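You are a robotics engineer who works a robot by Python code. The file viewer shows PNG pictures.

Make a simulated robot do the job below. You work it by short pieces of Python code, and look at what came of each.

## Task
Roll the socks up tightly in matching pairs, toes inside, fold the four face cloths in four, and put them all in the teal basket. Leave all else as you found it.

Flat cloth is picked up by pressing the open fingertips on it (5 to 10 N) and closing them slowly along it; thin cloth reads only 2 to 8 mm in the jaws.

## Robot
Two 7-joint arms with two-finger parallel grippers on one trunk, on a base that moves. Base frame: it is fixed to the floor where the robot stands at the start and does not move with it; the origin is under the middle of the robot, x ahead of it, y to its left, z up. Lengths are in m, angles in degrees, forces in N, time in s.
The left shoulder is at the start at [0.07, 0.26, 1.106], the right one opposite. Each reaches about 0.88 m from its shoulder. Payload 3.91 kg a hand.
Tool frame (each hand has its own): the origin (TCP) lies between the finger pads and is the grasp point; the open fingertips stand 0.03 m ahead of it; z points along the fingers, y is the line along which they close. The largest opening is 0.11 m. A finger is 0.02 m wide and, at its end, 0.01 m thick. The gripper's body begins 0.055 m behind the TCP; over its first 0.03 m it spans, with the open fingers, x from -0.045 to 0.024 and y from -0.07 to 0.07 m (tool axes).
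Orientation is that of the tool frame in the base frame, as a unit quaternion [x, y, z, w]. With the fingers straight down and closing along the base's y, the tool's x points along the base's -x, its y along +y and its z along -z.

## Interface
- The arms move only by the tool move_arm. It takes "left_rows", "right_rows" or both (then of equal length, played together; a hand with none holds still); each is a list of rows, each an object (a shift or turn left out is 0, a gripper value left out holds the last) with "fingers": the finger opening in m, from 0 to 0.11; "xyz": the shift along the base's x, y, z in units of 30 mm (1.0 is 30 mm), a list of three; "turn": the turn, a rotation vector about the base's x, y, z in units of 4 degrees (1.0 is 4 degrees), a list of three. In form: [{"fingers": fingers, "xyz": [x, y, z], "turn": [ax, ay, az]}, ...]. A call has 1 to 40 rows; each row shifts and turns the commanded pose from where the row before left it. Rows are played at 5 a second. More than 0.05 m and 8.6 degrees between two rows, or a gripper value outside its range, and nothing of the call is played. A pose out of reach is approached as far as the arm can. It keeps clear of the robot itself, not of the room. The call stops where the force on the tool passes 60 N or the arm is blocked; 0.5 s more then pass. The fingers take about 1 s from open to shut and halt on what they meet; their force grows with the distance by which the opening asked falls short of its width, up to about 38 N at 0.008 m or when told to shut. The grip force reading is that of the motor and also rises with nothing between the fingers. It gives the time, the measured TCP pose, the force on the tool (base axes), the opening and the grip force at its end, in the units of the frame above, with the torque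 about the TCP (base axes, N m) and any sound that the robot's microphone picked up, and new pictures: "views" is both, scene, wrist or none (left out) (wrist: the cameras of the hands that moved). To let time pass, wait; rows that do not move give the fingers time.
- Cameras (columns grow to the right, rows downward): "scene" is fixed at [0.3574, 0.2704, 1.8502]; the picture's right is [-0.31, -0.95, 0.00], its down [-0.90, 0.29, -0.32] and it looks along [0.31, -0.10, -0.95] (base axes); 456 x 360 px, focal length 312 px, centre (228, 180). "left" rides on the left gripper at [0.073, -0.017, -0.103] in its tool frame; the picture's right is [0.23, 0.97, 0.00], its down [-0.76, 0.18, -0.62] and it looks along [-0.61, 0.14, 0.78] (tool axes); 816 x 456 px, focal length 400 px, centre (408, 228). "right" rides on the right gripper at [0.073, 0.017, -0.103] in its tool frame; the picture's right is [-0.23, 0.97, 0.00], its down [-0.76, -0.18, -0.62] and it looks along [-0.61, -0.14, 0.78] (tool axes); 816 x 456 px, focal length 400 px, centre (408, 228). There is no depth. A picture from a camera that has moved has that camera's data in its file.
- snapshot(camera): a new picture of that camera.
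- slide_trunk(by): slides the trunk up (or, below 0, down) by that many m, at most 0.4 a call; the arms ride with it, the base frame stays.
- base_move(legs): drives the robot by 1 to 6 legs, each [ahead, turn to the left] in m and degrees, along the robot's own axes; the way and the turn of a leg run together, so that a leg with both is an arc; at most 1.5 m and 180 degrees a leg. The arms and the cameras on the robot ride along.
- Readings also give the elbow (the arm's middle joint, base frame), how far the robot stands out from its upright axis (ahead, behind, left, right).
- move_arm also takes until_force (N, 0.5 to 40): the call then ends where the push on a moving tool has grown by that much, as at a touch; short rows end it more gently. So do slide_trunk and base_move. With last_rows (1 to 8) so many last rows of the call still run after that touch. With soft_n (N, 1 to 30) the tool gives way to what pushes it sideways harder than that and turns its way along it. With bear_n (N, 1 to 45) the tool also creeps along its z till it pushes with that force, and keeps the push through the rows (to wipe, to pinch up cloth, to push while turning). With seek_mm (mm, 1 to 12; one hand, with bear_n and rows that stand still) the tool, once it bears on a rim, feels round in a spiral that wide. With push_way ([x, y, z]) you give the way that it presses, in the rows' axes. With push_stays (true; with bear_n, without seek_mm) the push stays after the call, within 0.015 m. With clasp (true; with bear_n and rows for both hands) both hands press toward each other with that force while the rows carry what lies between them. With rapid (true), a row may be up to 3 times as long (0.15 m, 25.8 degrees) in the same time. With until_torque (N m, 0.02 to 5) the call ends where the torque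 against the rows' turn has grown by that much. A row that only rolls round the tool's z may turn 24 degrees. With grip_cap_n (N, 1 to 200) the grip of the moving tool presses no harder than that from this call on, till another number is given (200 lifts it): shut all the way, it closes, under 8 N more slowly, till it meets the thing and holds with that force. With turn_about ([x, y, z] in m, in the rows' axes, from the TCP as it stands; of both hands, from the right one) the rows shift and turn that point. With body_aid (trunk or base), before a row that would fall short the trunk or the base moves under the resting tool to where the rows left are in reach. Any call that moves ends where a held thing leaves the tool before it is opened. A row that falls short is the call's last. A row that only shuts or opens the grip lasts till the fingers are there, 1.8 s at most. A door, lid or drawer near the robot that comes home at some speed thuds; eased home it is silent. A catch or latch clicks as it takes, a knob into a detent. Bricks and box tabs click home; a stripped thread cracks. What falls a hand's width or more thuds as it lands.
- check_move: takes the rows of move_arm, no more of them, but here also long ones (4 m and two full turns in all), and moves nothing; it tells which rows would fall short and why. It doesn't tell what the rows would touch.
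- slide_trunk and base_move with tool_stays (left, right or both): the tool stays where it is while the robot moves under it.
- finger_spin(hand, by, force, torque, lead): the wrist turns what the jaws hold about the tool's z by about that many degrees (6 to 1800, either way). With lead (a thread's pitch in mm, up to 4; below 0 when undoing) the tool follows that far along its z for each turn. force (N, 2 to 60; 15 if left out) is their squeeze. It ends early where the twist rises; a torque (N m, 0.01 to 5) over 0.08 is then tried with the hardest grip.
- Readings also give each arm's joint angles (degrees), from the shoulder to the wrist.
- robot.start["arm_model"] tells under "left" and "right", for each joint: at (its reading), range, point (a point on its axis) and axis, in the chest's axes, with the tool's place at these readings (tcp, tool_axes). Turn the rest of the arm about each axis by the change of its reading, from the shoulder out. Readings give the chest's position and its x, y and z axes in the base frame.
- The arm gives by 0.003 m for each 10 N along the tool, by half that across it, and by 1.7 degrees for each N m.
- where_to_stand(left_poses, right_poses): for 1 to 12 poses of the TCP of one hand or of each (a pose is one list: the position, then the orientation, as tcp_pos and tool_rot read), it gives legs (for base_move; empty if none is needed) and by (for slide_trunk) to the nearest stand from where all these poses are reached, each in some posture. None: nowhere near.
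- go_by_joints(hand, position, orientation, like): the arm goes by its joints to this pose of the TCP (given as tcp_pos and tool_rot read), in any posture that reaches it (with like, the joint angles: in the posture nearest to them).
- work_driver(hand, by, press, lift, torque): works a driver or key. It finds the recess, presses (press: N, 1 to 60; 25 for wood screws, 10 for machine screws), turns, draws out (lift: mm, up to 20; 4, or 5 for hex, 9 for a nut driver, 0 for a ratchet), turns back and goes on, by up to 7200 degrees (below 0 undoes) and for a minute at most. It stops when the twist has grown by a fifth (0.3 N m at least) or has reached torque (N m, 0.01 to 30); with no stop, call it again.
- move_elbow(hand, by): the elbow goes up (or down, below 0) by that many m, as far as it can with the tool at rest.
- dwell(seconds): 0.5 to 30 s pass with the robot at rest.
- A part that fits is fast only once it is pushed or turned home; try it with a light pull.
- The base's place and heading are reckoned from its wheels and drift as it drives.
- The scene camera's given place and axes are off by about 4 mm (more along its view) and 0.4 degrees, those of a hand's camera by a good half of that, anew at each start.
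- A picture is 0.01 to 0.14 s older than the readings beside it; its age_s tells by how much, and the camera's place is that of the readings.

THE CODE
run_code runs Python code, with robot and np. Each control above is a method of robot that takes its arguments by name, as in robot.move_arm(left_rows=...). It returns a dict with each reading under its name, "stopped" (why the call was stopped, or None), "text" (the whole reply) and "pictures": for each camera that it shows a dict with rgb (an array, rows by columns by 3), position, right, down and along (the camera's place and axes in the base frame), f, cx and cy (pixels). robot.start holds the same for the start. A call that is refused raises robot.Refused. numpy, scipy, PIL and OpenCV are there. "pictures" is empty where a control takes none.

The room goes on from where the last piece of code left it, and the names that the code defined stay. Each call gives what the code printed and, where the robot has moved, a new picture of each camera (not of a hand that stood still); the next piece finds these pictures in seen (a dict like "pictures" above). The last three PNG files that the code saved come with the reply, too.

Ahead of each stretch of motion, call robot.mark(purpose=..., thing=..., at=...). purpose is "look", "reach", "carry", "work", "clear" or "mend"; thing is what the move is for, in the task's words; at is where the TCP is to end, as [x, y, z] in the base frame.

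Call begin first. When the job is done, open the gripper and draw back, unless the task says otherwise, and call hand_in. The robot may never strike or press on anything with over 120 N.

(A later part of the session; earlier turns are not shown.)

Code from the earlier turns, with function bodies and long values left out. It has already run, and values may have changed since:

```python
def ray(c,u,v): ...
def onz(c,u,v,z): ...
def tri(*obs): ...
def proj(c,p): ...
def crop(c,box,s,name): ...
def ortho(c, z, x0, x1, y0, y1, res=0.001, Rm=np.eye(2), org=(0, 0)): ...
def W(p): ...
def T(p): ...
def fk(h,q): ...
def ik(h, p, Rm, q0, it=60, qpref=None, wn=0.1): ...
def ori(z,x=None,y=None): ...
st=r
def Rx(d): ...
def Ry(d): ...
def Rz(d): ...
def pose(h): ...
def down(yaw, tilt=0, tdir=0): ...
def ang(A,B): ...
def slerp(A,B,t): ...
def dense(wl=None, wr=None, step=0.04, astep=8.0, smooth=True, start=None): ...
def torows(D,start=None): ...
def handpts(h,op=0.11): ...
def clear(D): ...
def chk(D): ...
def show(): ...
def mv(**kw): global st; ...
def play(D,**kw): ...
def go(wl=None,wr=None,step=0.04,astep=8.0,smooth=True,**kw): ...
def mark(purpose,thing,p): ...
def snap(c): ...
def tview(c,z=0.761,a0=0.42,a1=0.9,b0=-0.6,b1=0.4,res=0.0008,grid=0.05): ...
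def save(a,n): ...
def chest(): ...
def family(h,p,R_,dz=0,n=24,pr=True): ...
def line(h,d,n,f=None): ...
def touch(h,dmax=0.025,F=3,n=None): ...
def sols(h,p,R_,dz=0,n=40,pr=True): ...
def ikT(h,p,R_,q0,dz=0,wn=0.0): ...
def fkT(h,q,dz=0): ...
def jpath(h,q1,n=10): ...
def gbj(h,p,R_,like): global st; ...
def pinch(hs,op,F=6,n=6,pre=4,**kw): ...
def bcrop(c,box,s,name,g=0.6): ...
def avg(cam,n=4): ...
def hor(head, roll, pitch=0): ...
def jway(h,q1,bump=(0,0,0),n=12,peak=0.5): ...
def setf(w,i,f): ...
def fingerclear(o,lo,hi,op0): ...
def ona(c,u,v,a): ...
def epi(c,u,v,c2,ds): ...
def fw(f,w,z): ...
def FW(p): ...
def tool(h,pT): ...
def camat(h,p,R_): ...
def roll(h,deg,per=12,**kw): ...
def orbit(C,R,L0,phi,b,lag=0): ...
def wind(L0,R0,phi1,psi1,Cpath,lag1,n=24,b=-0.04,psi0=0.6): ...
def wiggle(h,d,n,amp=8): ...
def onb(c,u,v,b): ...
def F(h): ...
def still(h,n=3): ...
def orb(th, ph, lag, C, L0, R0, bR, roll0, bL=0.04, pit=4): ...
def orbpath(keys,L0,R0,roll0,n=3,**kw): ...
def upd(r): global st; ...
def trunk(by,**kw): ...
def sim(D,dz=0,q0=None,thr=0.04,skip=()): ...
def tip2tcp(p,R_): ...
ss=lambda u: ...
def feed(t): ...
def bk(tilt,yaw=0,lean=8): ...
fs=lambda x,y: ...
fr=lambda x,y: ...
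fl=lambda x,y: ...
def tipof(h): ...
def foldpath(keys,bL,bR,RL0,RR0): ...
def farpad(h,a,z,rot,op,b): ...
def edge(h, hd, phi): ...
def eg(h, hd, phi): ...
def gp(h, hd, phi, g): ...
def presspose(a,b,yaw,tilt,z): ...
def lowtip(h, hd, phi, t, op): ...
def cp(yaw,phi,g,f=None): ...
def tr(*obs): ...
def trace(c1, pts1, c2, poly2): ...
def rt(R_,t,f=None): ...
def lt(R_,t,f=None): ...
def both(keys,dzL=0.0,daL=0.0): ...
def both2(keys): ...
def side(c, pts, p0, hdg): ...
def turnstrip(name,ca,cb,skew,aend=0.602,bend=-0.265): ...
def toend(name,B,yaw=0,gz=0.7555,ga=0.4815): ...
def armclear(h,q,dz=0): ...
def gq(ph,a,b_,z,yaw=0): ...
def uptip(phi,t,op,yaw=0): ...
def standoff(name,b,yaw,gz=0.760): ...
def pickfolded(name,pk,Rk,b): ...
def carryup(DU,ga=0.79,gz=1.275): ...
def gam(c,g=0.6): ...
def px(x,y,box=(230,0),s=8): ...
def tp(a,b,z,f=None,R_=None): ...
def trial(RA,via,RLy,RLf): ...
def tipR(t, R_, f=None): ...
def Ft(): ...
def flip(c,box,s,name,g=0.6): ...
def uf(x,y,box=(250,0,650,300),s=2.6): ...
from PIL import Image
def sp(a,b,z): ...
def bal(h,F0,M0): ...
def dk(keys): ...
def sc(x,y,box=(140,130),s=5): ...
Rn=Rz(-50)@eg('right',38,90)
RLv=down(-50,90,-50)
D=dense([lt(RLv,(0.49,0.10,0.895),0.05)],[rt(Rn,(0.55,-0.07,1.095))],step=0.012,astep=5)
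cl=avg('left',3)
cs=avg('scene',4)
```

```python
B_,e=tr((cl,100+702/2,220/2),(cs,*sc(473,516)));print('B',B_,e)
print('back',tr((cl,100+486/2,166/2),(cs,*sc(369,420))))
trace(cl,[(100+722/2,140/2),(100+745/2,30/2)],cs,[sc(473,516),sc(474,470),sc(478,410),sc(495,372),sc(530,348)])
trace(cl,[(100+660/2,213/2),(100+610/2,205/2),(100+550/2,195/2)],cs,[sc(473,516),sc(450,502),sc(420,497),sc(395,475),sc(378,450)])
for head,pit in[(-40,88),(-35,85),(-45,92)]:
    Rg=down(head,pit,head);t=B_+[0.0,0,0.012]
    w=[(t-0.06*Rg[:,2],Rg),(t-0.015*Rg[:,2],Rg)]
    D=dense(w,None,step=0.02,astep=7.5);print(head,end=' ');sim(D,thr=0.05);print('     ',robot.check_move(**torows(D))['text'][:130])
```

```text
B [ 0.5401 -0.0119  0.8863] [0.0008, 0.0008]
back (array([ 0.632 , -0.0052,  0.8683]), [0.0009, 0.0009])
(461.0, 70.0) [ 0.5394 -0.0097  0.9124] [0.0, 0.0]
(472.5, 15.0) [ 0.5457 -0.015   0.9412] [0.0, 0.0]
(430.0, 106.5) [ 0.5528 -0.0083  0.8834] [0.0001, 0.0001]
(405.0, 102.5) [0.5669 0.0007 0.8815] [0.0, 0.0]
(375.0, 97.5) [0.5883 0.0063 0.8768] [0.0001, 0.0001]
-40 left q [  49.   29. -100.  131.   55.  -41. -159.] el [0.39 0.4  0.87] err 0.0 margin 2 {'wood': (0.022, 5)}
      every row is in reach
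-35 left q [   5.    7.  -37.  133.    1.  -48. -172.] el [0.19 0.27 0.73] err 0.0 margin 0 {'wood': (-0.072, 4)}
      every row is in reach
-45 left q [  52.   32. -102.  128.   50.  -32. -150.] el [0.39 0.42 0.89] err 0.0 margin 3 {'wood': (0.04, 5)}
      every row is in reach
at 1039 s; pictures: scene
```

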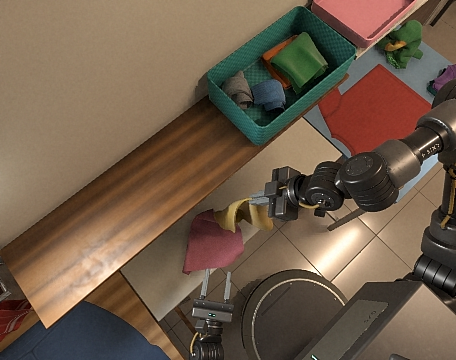

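```python
Rg=down(-45,92,-45);zg=Rg[:,2];yg=Rg[:,1]
p1=B_+[0,0,0.009]-0.004*zg-0.031*yg
sw=np.array([np.cos(np.radians(68)),np.sin(np.radians(68)),0])
w=[(p1-0.05*zg+0.004*yg,Rg,0.075),(p1,Rg,0.075)]
D=dense(w,None,step=0.018,astep=7.5);chk(D);sim(D)
mark('reach','yellow face cloth',p1);play(D)
bcrop(avg('left',2),(200,0,700,330),2.2,'l0.png',0.6)
D=dense([(p1+0.035*sw,Rg,0.075)],None,step=0.009);play(D);show()
cl=avg('left',2);cs=avg('scene',3)
bcrop(cl,(200,0,700,330),2.2,'l1.png',0.6)
bcrop(cs,(180,170,290,270),8,'s.png',0.7)
```

```text
rows 8 clear {} | every row is in reach
left q [  56.   35. -103.  124.   45.  -29. -141.] el [0.4  0.44 0.91] err 0.0 margin 4 {}
  > ["left joints allow a turn about the tool's z of: [30.0, -310.0]"]
  > ["left joints allow a turn about the tool's z of: [30.0, -310.0]"]
left p [0.572  0.0462 0.8948] z [ 0.71 -0.7   0.03] x [-0.02  0.02  1.  ] op 0.0751 gf 0.3 F [0.3 0.3 0.7] q [58.0, 39.8, -104.0, 123.7, 43.0, -25.9, -136.2] el [0.39 0.47 0.93]
right p [ 0.5362 -0.0813  1.1183] z [ 0.47  0.4  -0.79] x [-0.6  -0.51 -0.62] op 0.0024 gf 37.5 F [-0.2 -0.5 -0.4] q [137.1, 27.6, -102.2, 124.8, -54.5, 5.7, 156.2] el [ 0.37 -0.42  1.35]
t 1042.4 chest z 1.1026 stopped None []
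at 1043 s; pictures: scene, left, l0.png, l1.png, s.png
```

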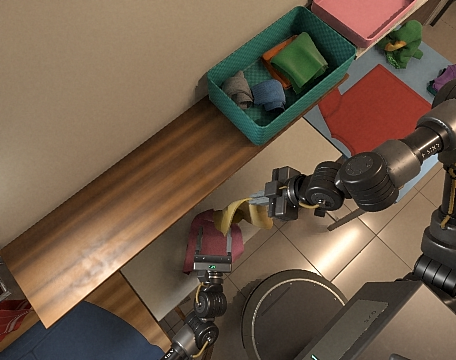

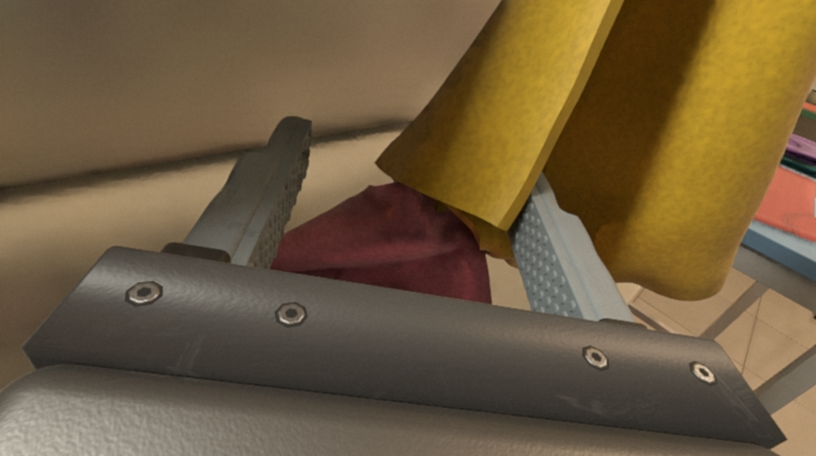

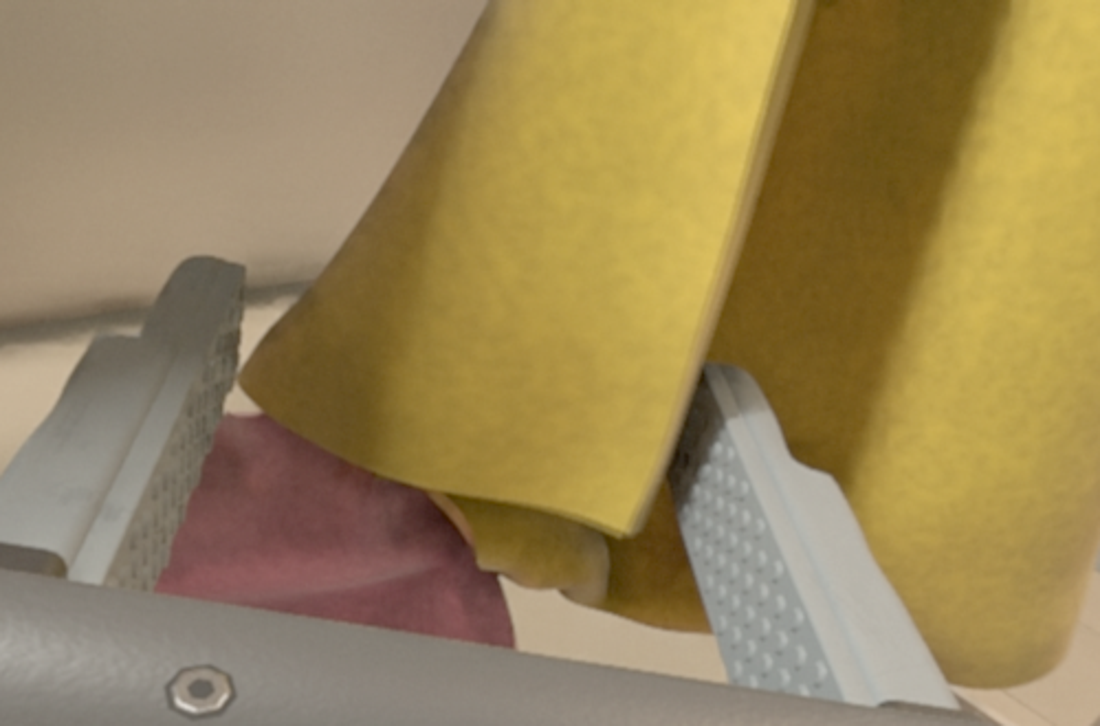

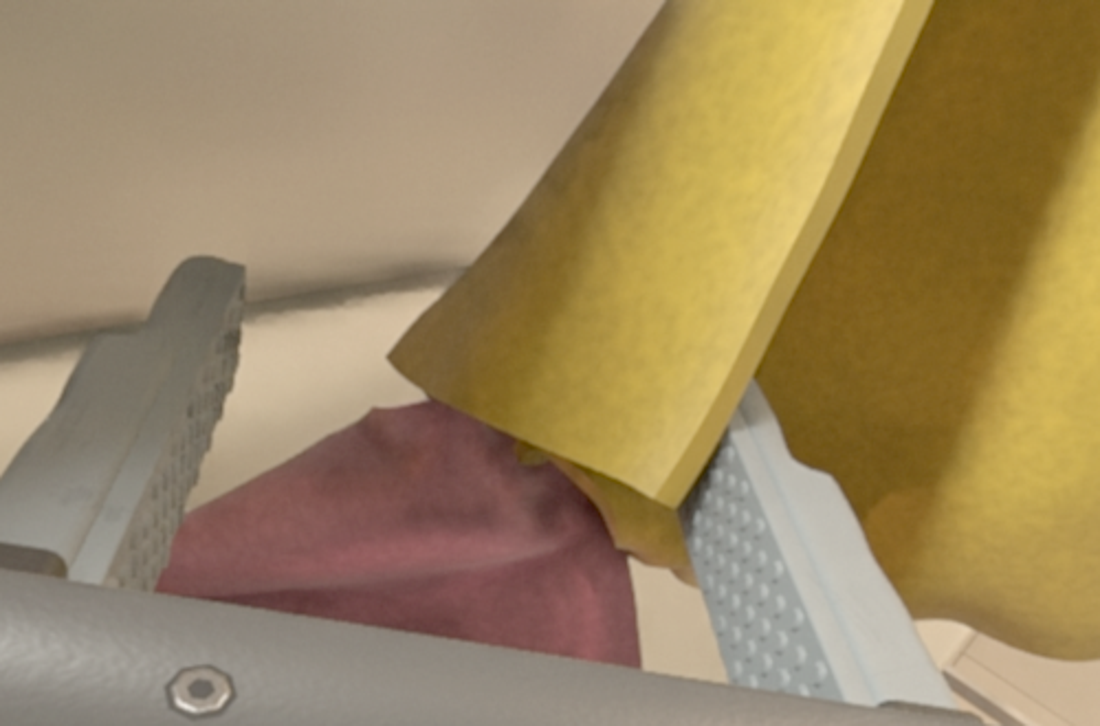

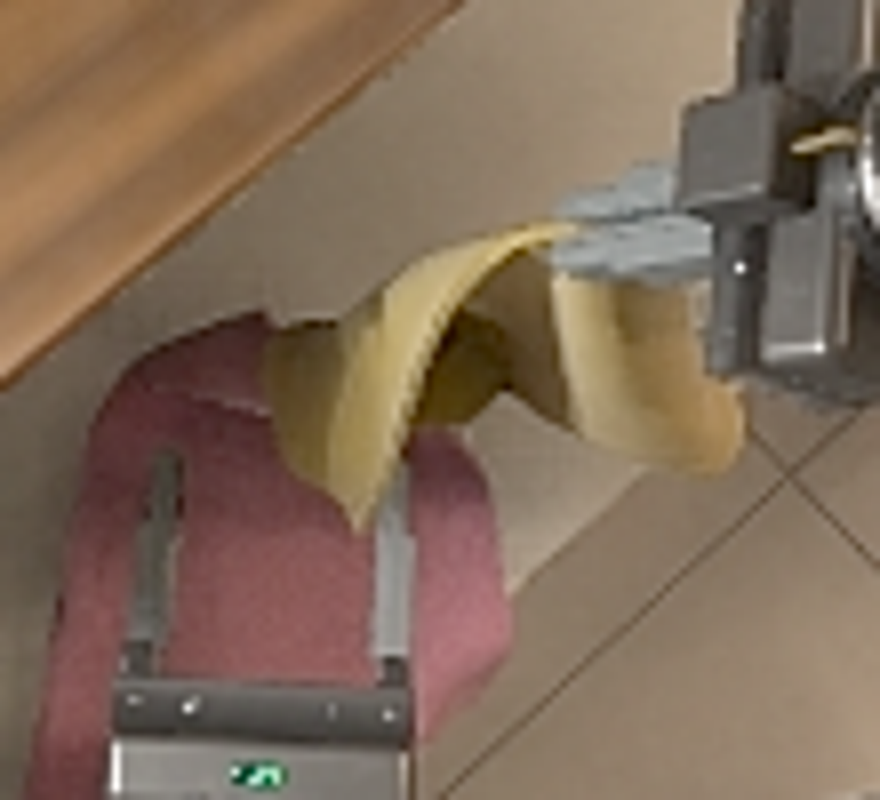

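```python
B2,e=tr((cl,200+672/2.2,506/2.2),(cs,180+360/8-0.5,170+535/8-0.5));p,R_=pose('left');print(B2,e,'in tool',(R_.T@(B2-p)).round(4))
pad=p+0.0375*yg
d2=-0.018*yg-0.002*zg+np.array([0,0,0.003])
ks=[(pad+d2*t-yg*op/2,f) for t,op,f in[(0.5,0.075,0.075),(1,0.07,0.06),(1,0.052,0.042),(1,0.034,0.026),(1,0.018,0.012),(1,0.006,0.0),(1,0.004,0.0)]]
D={'left':[[k,Rg,f] for k,f in ks]}
mark('work','yellow face cloth',ks[-1][0]);play(D);mv(left_rows=[{}]);show()
cl=avg('left',2);cs=avg('scene',3)
bcrop(cl,(200,0,700,330),2.2,'l1.png',0.6)
bcrop(cs,(180,170,290,270),8,'s.png',0.7)
```

```text
[0.5504 0.0185 0.8927] [0.0007, 0.0007] in tool [-0.0023  0.0349  0.0041]
  > ["left joints allow a turn about the tool's z of: [30.0, -310.0]"]
  > ["left joints allow a turn about the tool's z of: [30.0, -310.0]"]
left p [0.5585 0.0343 0.8979] z [ 0.71 -0.71  0.03] x [-0.02  0.02  1.  ] op 0.0037 gf 5.4 F [0.6 0.3 1. ] q [56.3, 38.3, -103.1, 125.8, 44.0, -27.9, -139.8] el [0.39 0.46 0.92]
right p [ 0.5362 -0.0816  1.1183] z [ 0.47  0.4  -0.79] x [-0.6  -0.51 -0.62] op 0.0024 gf 38.1 F [-0.3 -0.6 -0.4] q [137.1, 27.5, -102.2, 124.8, -54.5, 5.7, 156.2] el [ 0.37 -0.42  1.35]
t 1044.6 chest z 1.1026 stopped None []
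at 1045 s; pictures: scene, left, l1.png, s.png
```

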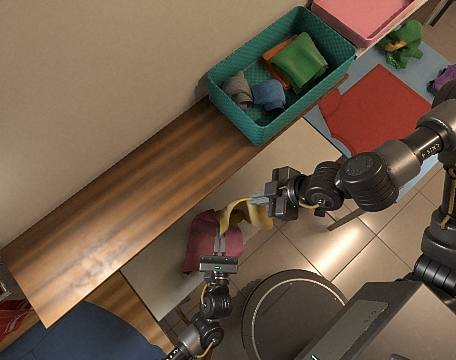

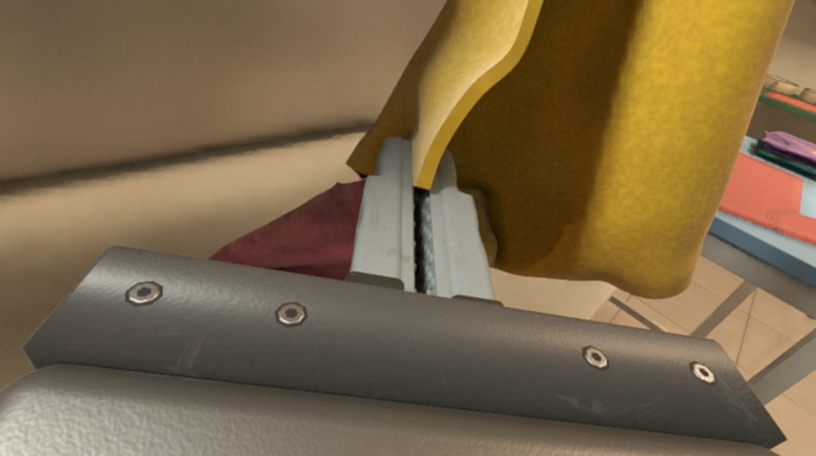

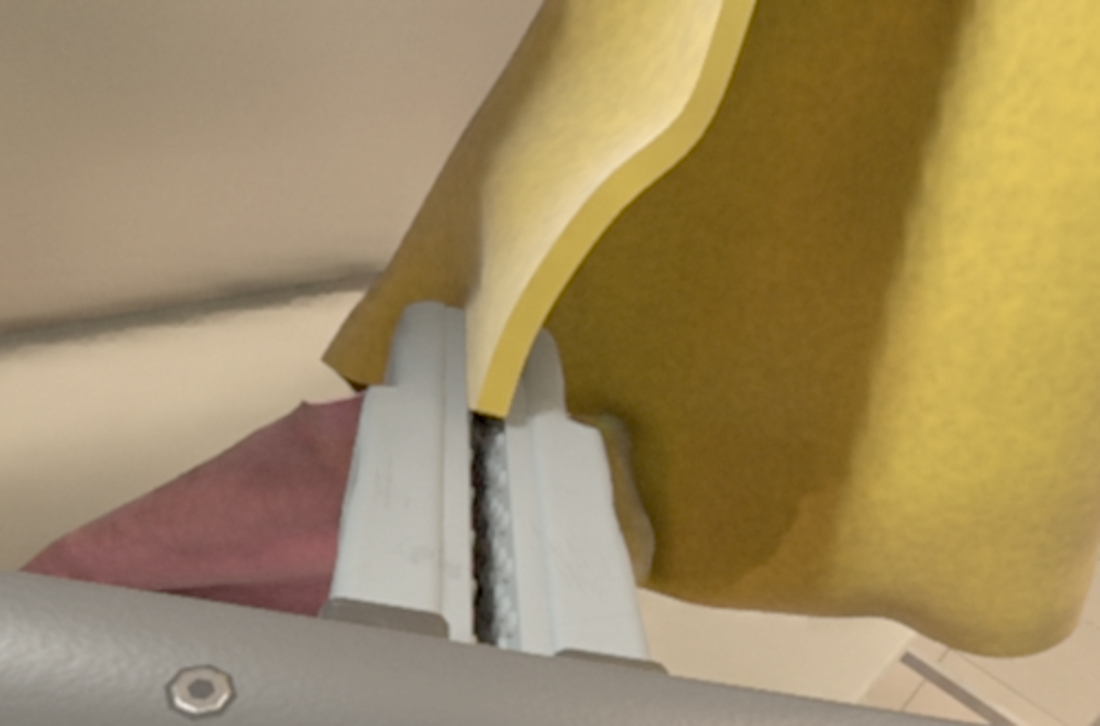

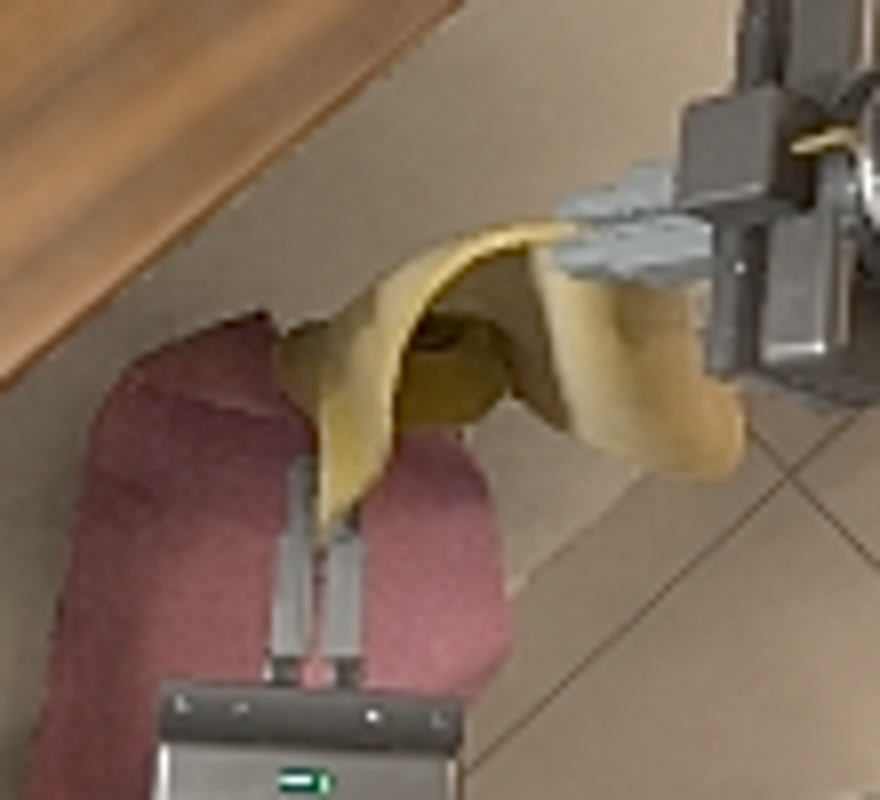

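```python
r=mv(left_rows=[{'fingers':0.0}],grip_cap_n=200);print(st['left_opening'],st['left_finger_force']);print(r['text'])
```

```text
> ["left joints allow a turn about the tool's z of: [30.0, -310.0]"]
0.0037 5.1
clock: 1044.9
left_tcp_pos: [0.4989, 0.2534, 0.8978]
left_tool_rot: [0.683, -0.131, 0.706, 0.136]
left_wrist_force: [0.2, 0.6, 1.0]
left_mean force: [0.39, 0.54, 1.07]
left_moment: [0.04, -0.03, -0.17]
left_opening: 0.0037
left_finger_force: 5.1
left_joint angles: [56.3, 38.3, -103.1, 125.8, 44.0, -27.9, -139.8]
left_elbow: [0.173, 0.575, 0.922]
right_tcp_pos: [0.5245, 0.1382, 1.1183]
right_tool_rot: [-0.498, 0.803, 0.174, 0.277]
right_wrist_force: [0.0, -0.7, -0.5]
right_mean force: [-0.03, -0.68, -0.39]
right_moment: [0.06, 0.01, 0.1]
right_opening: 0.0024
right_finger_force: 38.3
right_joint angles: [137.1, 27.5, -102.2, 124.8, -54.5, 5.7, 156.2]
right_elbow: [0.508, -0.238, 1.354]
left joints allow a turn about the tool's z of: [30.0, -310.0]
trunk travel left (down, up): [-0.613, 0.327]
robot x, y, heading: [0.0601, 0.0106, 23.6]
stands out: [0.53, 0.28, 0.54, 0.48]
chest position: [0.0593, 0.0127, 1.1026]
chest axes: [[0.9174, 0.3981, -0.0002], [-0.3981, 0.9174, -0.0001], [0.0001, 0.0001, 1.0]]
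at 1045 s; pictures: scene
```

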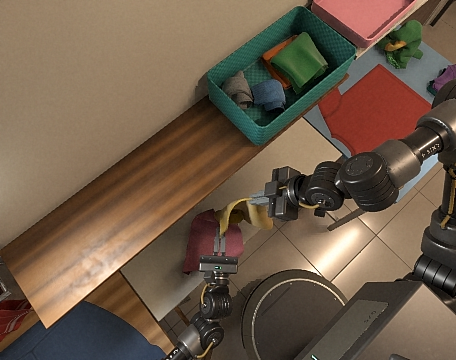

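```python
RL5=down(-90,54,-90)
wl=[lt(slerp(Rg,RL5,0.45),(0.56,0.025,0.92)),lt(RL5,(0.52,0.03,0.975))]
wr=[rt(slerp(pose('right')[1],eg('right',52,90),0.5),(0.535,-0.12,1.06)),rt(eg('right',52,90),(0.52,-0.178,0.98))]
D=dense(wl,wr,step=0.018,astep=5.5);chk(D);sim(D)
def spc(D): print([round(float(np.linalg.norm((a[0]+a[1]@np.array([0,0,0.018]))-(b[0]+b[1]@np.array([0,0,0.024])))),3) for a,b in zip(D['left'],D['right'])])
spc(D);print(np.linalg.norm(pose('left')[0]+0.018*pose('left')[1][:,2]-pose('right')[0]-0.024*pose('right')[1][:,2]))
```

```text
rows 11 clear {} | every row is in reach
left q [ 111.   41. -111.  122.  -21.   15.  -88.] el [0.42 0.48 1.2 ] err 0.0 margin 15 {}
right q [ 113.   59. -109.  120.  -33.   30.   79.] el [ 0.34 -0.58  1.18] err 0.0 margin 16 {'shelf': (0.037, 7)}
[0.216, 0.211, 0.207, 0.205, 0.203, 0.199, 0.196, 0.196, 0.2, 0.207, 0.217]
0.22297302216530698
at 1045 s; pictures: scene
```

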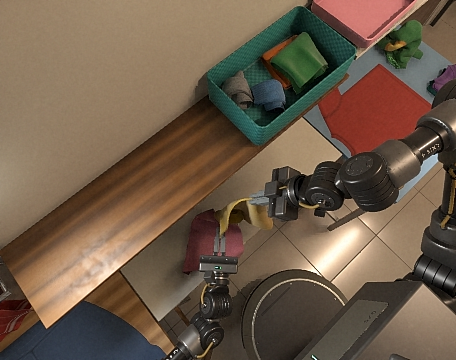

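```python
mark('work','yellow face cloth',wr[-1][0]);play(D);show()
cl=avg('left',2);cr=avg('right',2);cs=avg('scene',4)
bcrop(cl,(100,0,716,330),2,'l0.png',0.6)
flip(cr,(150,0,750,330),2,'r.png',0.55)
bcrop(cs,(140,130,330,290),5,'s.png',0.7)
```

```text
> ["left joints allow a turn about the tool's z of: [80.0, -260.0]", "right joints allow a turn about the tool's z of: [90.0, -250.0]"]
left p [0.5198 0.0481 1.    ] z [ 0.   -0.81 -0.58] x [-0.   -0.58  0.81] op 0.0037 gf 4.7 F [-0.5 -1.5 -0.2] q [111.0, 41.4, -110.3, 121.8, -21.1, 14.7, -88.2] el [0.42 0.48 1.2 ]
right p [ 0.52   -0.2016  0.999 ] z [ 0.01  0.79 -0.62] x [-0.   -0.62 -0.79] op 0.0024 gf 37.5 F [-0.3 -0.6 -0.3] q [112.4, 59.3, -108.3, 120.6, -33.6, 29.5, 79.1] el [ 0.34 -0.58  1.18]
t 1048.2 chest z 1.1028 stopped None []
at 1048 s; pictures: scene, right, left, l0.png, r.png, s.png
```

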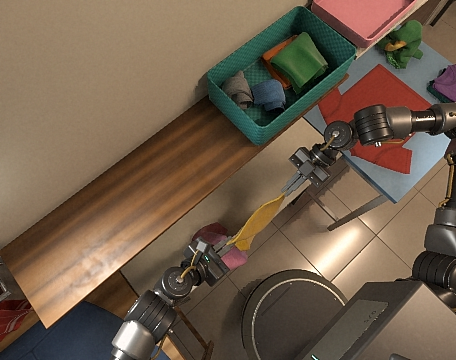

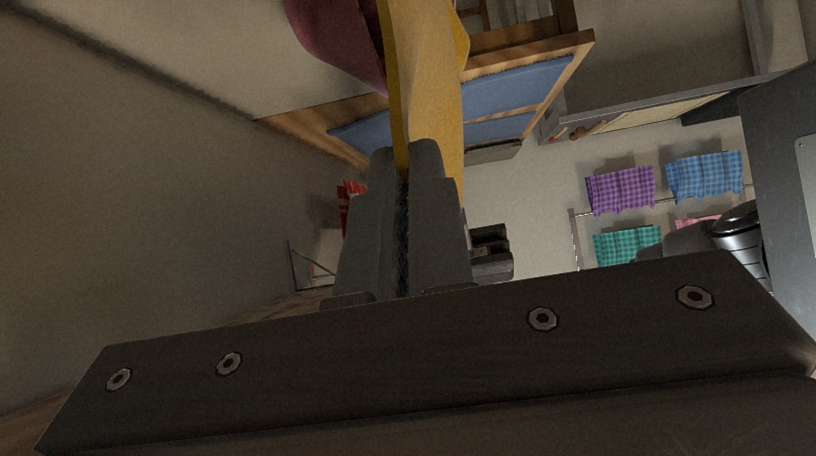

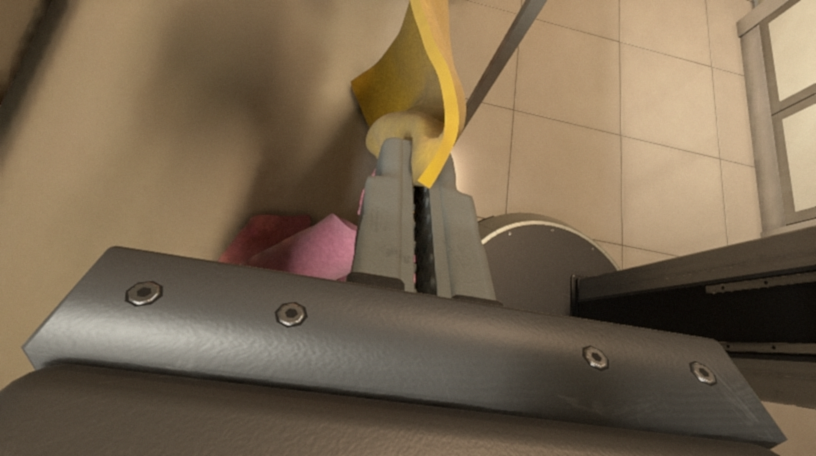

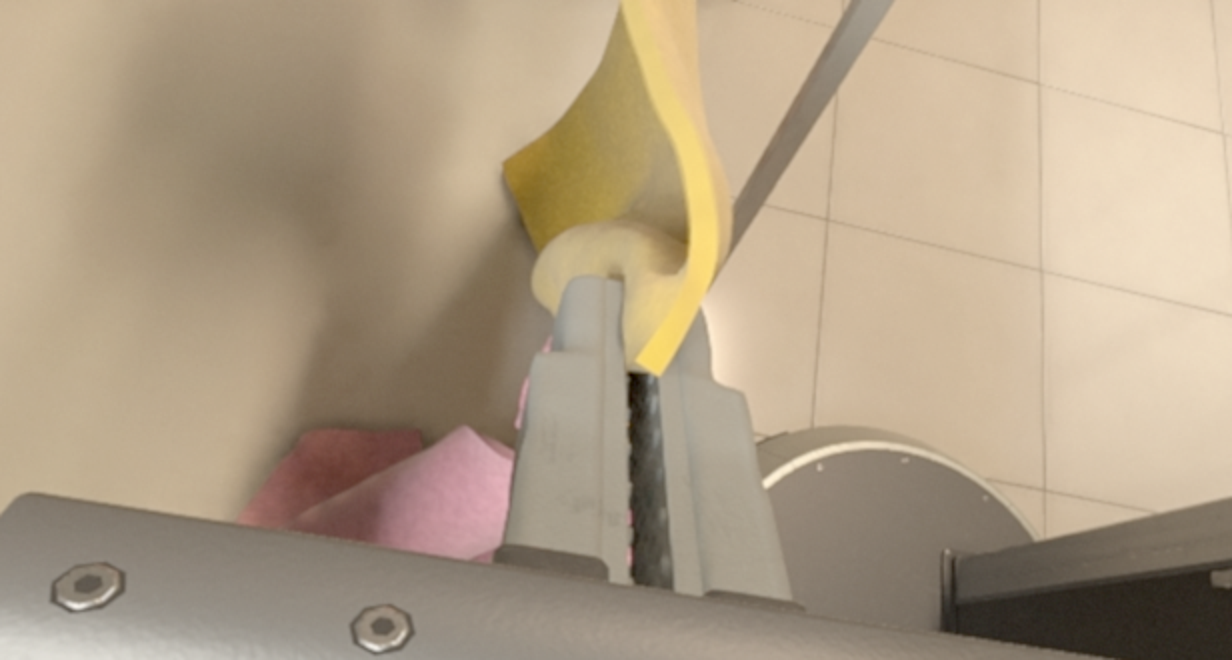

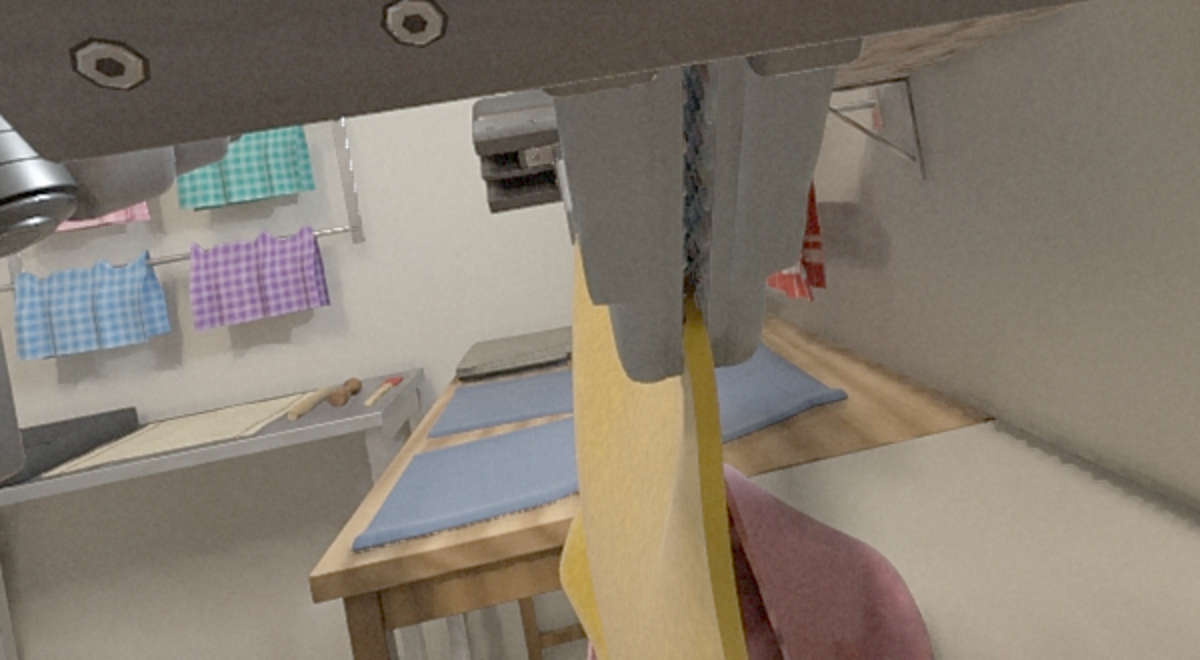

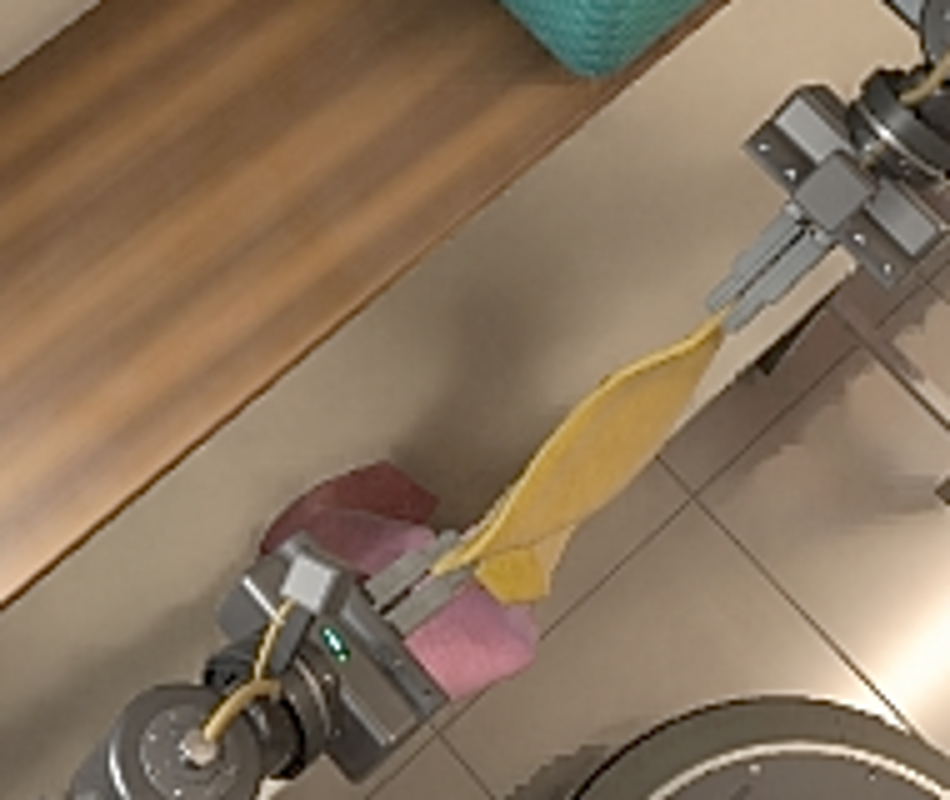

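```python
def bk(keys,sp=0.208):
    wl=[];wr=[]
    for a,b,z,rot,tl in keys:
        wl.append(lt(Ry(-rot)@down(-90,tl,-90),(a,b,z-0.003)));wr.append(rt(eg('right',52,90-rot),(a,b-sp,z)))
    return wl,wr
wl,wr=bk([(0.472,0.03,0.972,0,54),(0.478,0.03,0.925,0,55),(0.54,0.025,0.872,2,57),(0.61,0.005,0.842,8,60),(0.70,-0.02,0.83,15,62)])
D=dense(wl,wr,step=0.018,astep=5.5);chk(D);sim(D);spc(D)
```

```text
rows 20 clear {} | every row is in reach
left q [  87.   24. -113.   79.   -4.   25. -118.] el [0.48 0.38 1.07] err 0.0 margin 13 {'shelf': (0.032, 19)}
right q [  92.   45. -116.   79.  -19.   38.   47.] el [ 0.42 -0.52  1.1 ] err 0.0 margin 14 {'shelf': (0.012, 19), 'bFront': (0.031, 18)}
[0.216, 0.217, 0.217, 0.217, 0.217, 0.217, 0.217, 0.217, 0.217, 0.217, 0.218, 0.218, 0.218, 0.218, 0.218, 0.218, 0.218, 0.219, 0.219, 0.219]
at 1048 s; pictures: scene
```

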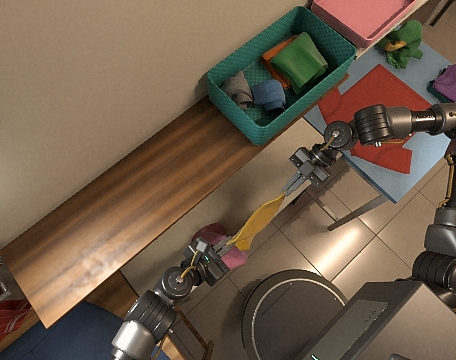

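```python
wl,wr=bk([(0.472,0.03,0.972,0,54),(0.478,0.03,0.925,0,55),(0.54,0.025,0.872,2,57),(0.61,0.005,0.84,8,60),(0.70,-0.02,0.824,16,62)])
D=dense(wl,wr,step=0.018,astep=5.5)
mark('work','yellow face cloth',wr[-1][0]);play(D);show()
cl=avg('left',2);cr=avg('right',2);cs=avg('scene',5)
bcrop(cl,(300,0,816,330),2.3,'l0.png',0.6)
flip(cr,(350,0,816,260),2.5,'r.png',0.55)
Image.fromarray(tview(gam(cs,0.7),0.77,0.42,0.73,-0.3,0.26,0.0005)).save('s.png')
```

```text
> ["left joints allow a turn about the tool's z of: [70.0, -340.0]", "right joints allow a turn about the tool's z of: [160.0, -230.0]"]
left p [0.6935 0.0024 0.843 ] z [ 0.13 -0.88 -0.46] x [-0.24 -0.48  0.85] op 0.0037 gf 4.9 F [-0.2 -1.4  0.1] q [86.7, 24.2, -114.6, 79.1, -3.0, 23.5, -118.8] el [0.48 0.38 1.07]
right p [ 0.6954 -0.252   0.842 ] z [ 0.17  0.79 -0.59] x [ 0.22 -0.62 -0.76] op 0.0024 gf 38.1 F [-0.1 -0.5 -0.5] q [92.1, 45.1, -116.4, 79.6, -17.6, 36.6, 46.8] el [ 0.42 -0.52  1.1 ]
t 1053.6 chest z 1.102 stopped None []
at 1054 s; pictures: scene, right, left, l0.png, r.png, s.png
```

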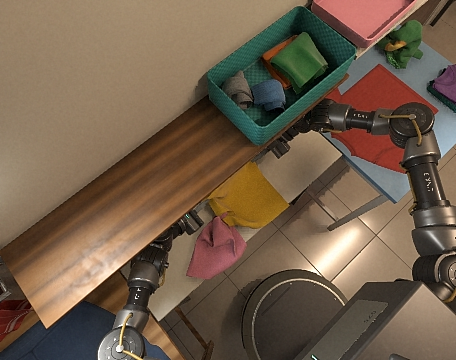

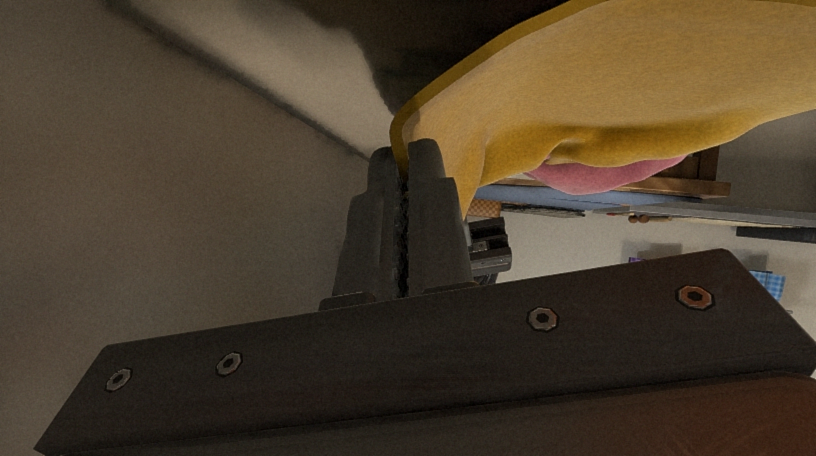

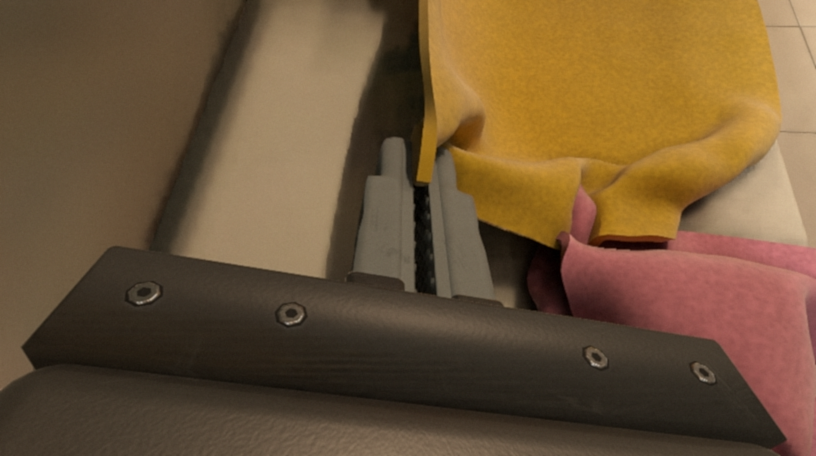

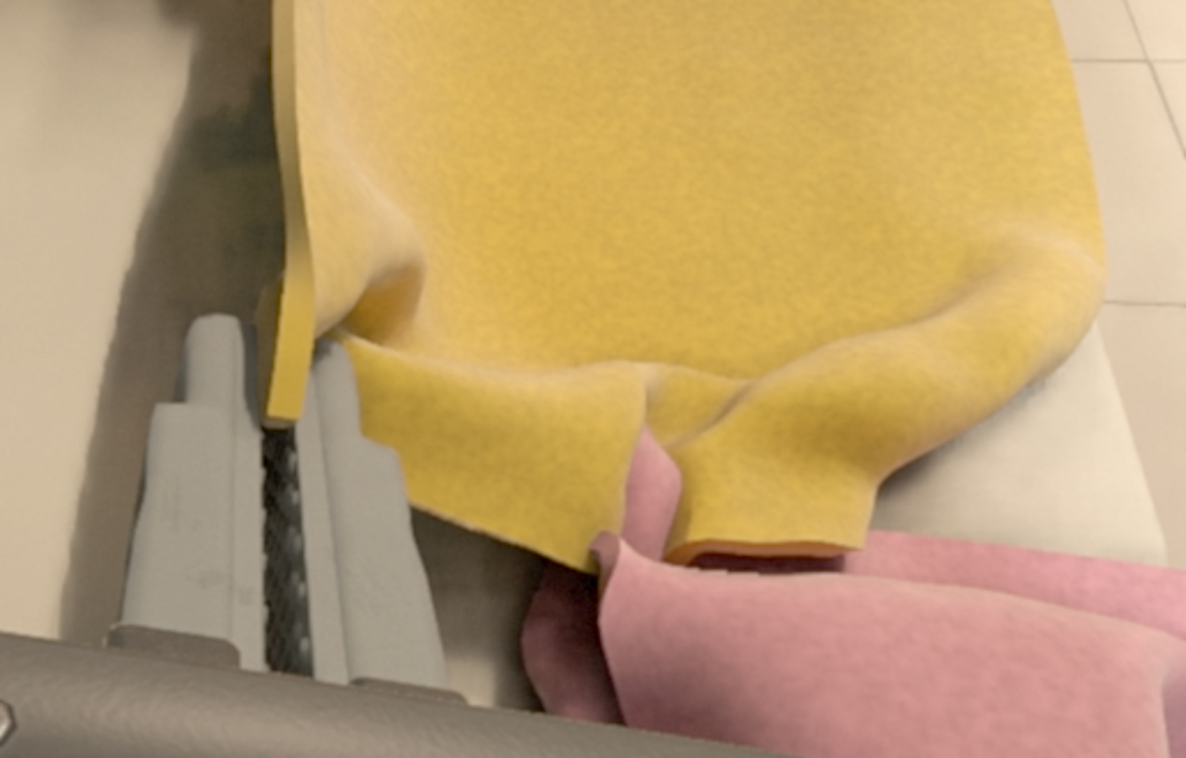

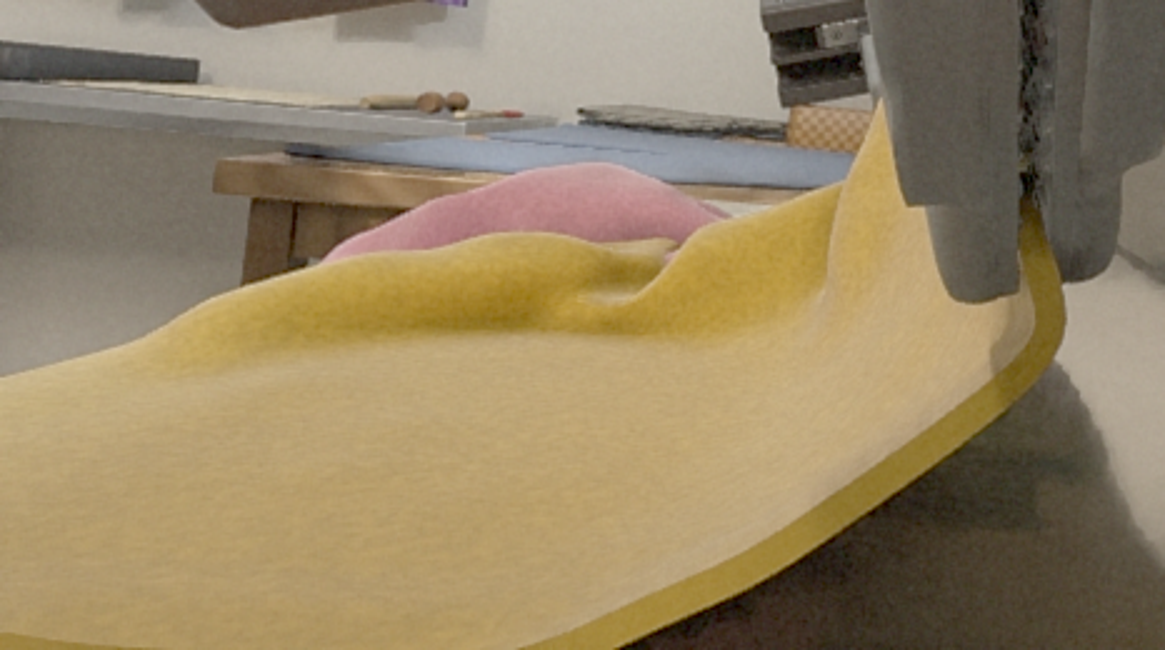

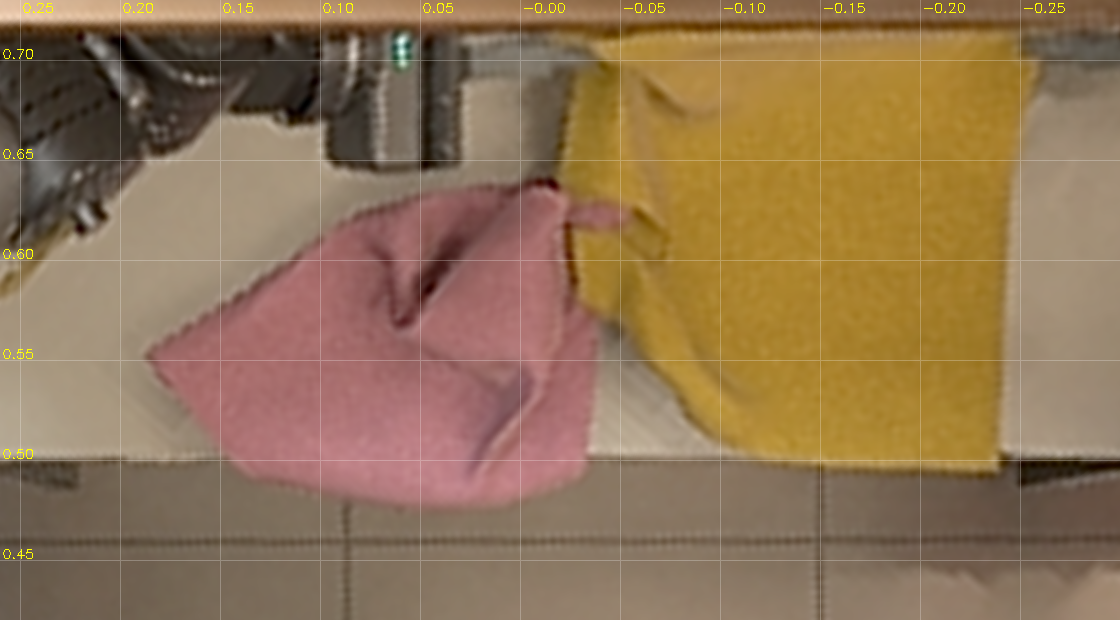

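```python
cl=avg('left',8)
bcrop(cl,(500,130,720,320),5.5,'l0.png',0.55)
cr=avg('right',8);flip(cr,(480,100,760,210),4.5,'r.png',0.5)
```

```text
at 1054 s; pictures: l0.png, r.png
```

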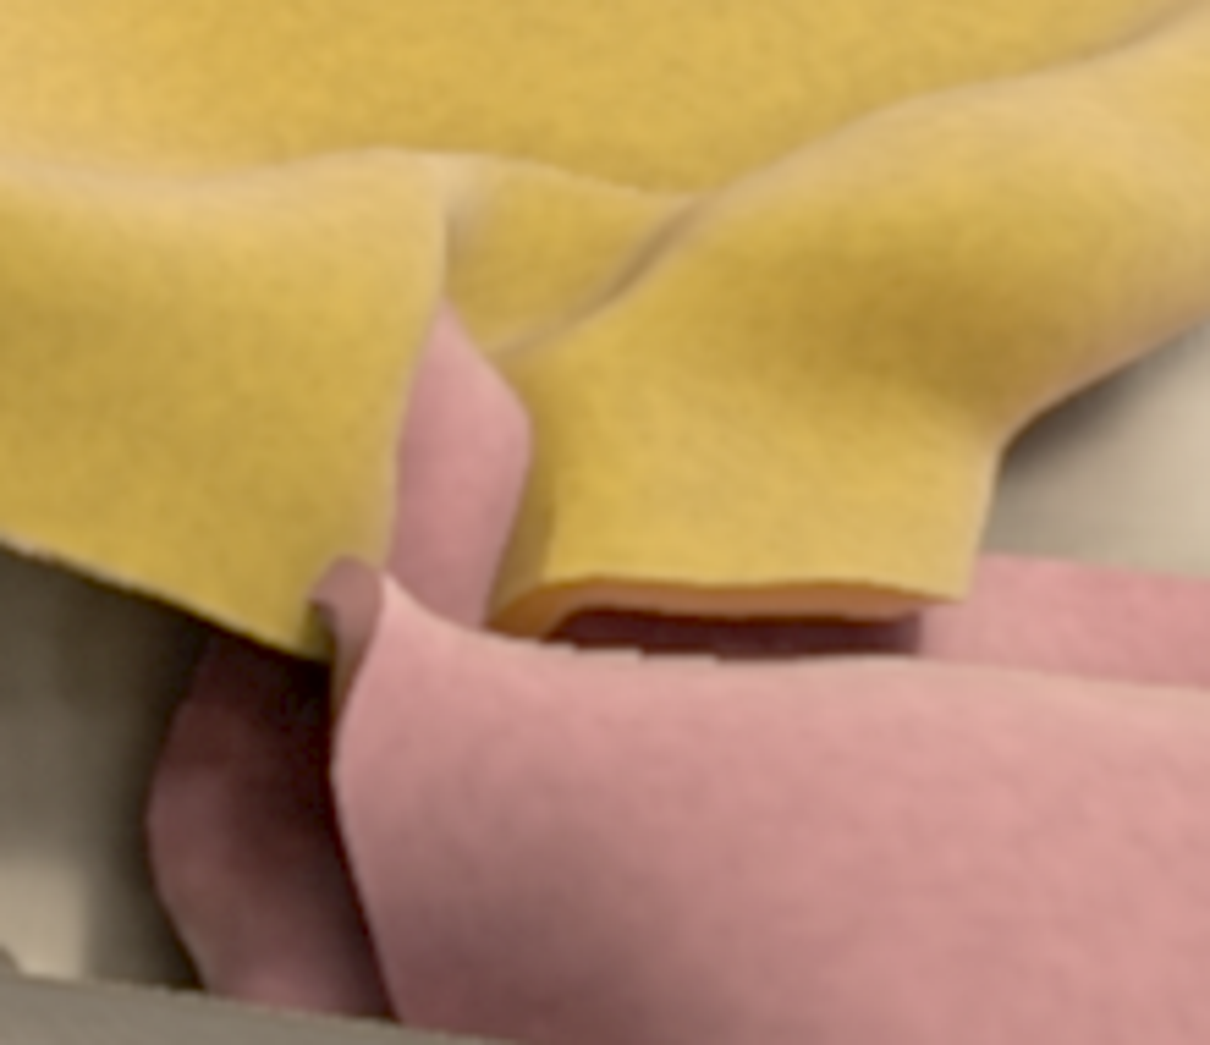

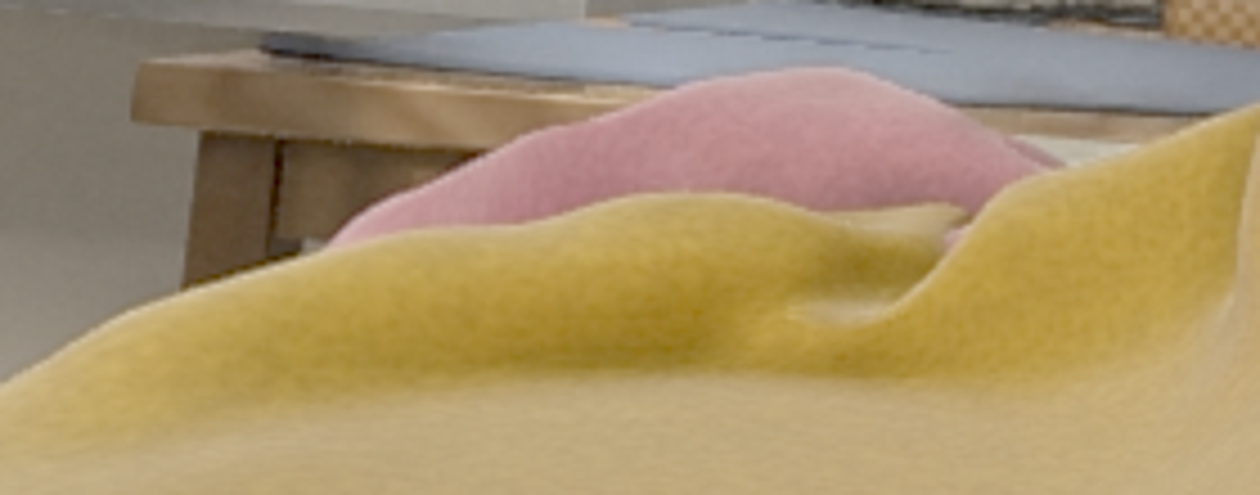

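```python
import linecache
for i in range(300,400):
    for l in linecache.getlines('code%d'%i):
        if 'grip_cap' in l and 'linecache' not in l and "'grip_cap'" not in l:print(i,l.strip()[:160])
def lp(x,y): return (500+x/5.5,130+y/5.5)
def so(a,b): return sp(a,b,0.77)
print('C?',tr((cl,*lp(965,600)),(cs,*so(0.577,-0.027))))
print('hem at pleat front',tr((cl,*lp(560,580)),(cs,*so(0.613,-0.024))))
print('pink spike',tr((cl,*lp(350,560)),(cs,*so(0.637,-0.012))))
print('pink in pleat tip',tr((cl,*lp(445,300)),(cs,*so(0.623,-0.056))))
print('notch',tr((cl,*lp(1000,450)),(cs,*so(0.567,-0.048))))
print('front',tr((cl,780,130),(cs,*so(0.505,-0.11))))
print(T(onz(cl,*lp(965,600),0.78)),T(onz(cl,*lp(560,580),0.785)))
```

```text
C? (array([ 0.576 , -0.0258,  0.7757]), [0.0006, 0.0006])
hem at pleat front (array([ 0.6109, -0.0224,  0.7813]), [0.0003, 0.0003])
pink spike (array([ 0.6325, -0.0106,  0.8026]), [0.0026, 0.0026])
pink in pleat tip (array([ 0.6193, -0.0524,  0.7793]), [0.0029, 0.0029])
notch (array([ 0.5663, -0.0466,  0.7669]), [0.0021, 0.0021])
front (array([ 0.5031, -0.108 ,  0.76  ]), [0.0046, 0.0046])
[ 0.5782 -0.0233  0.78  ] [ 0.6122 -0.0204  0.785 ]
at 1054 s; pictures: none, as the robot has not moved
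```

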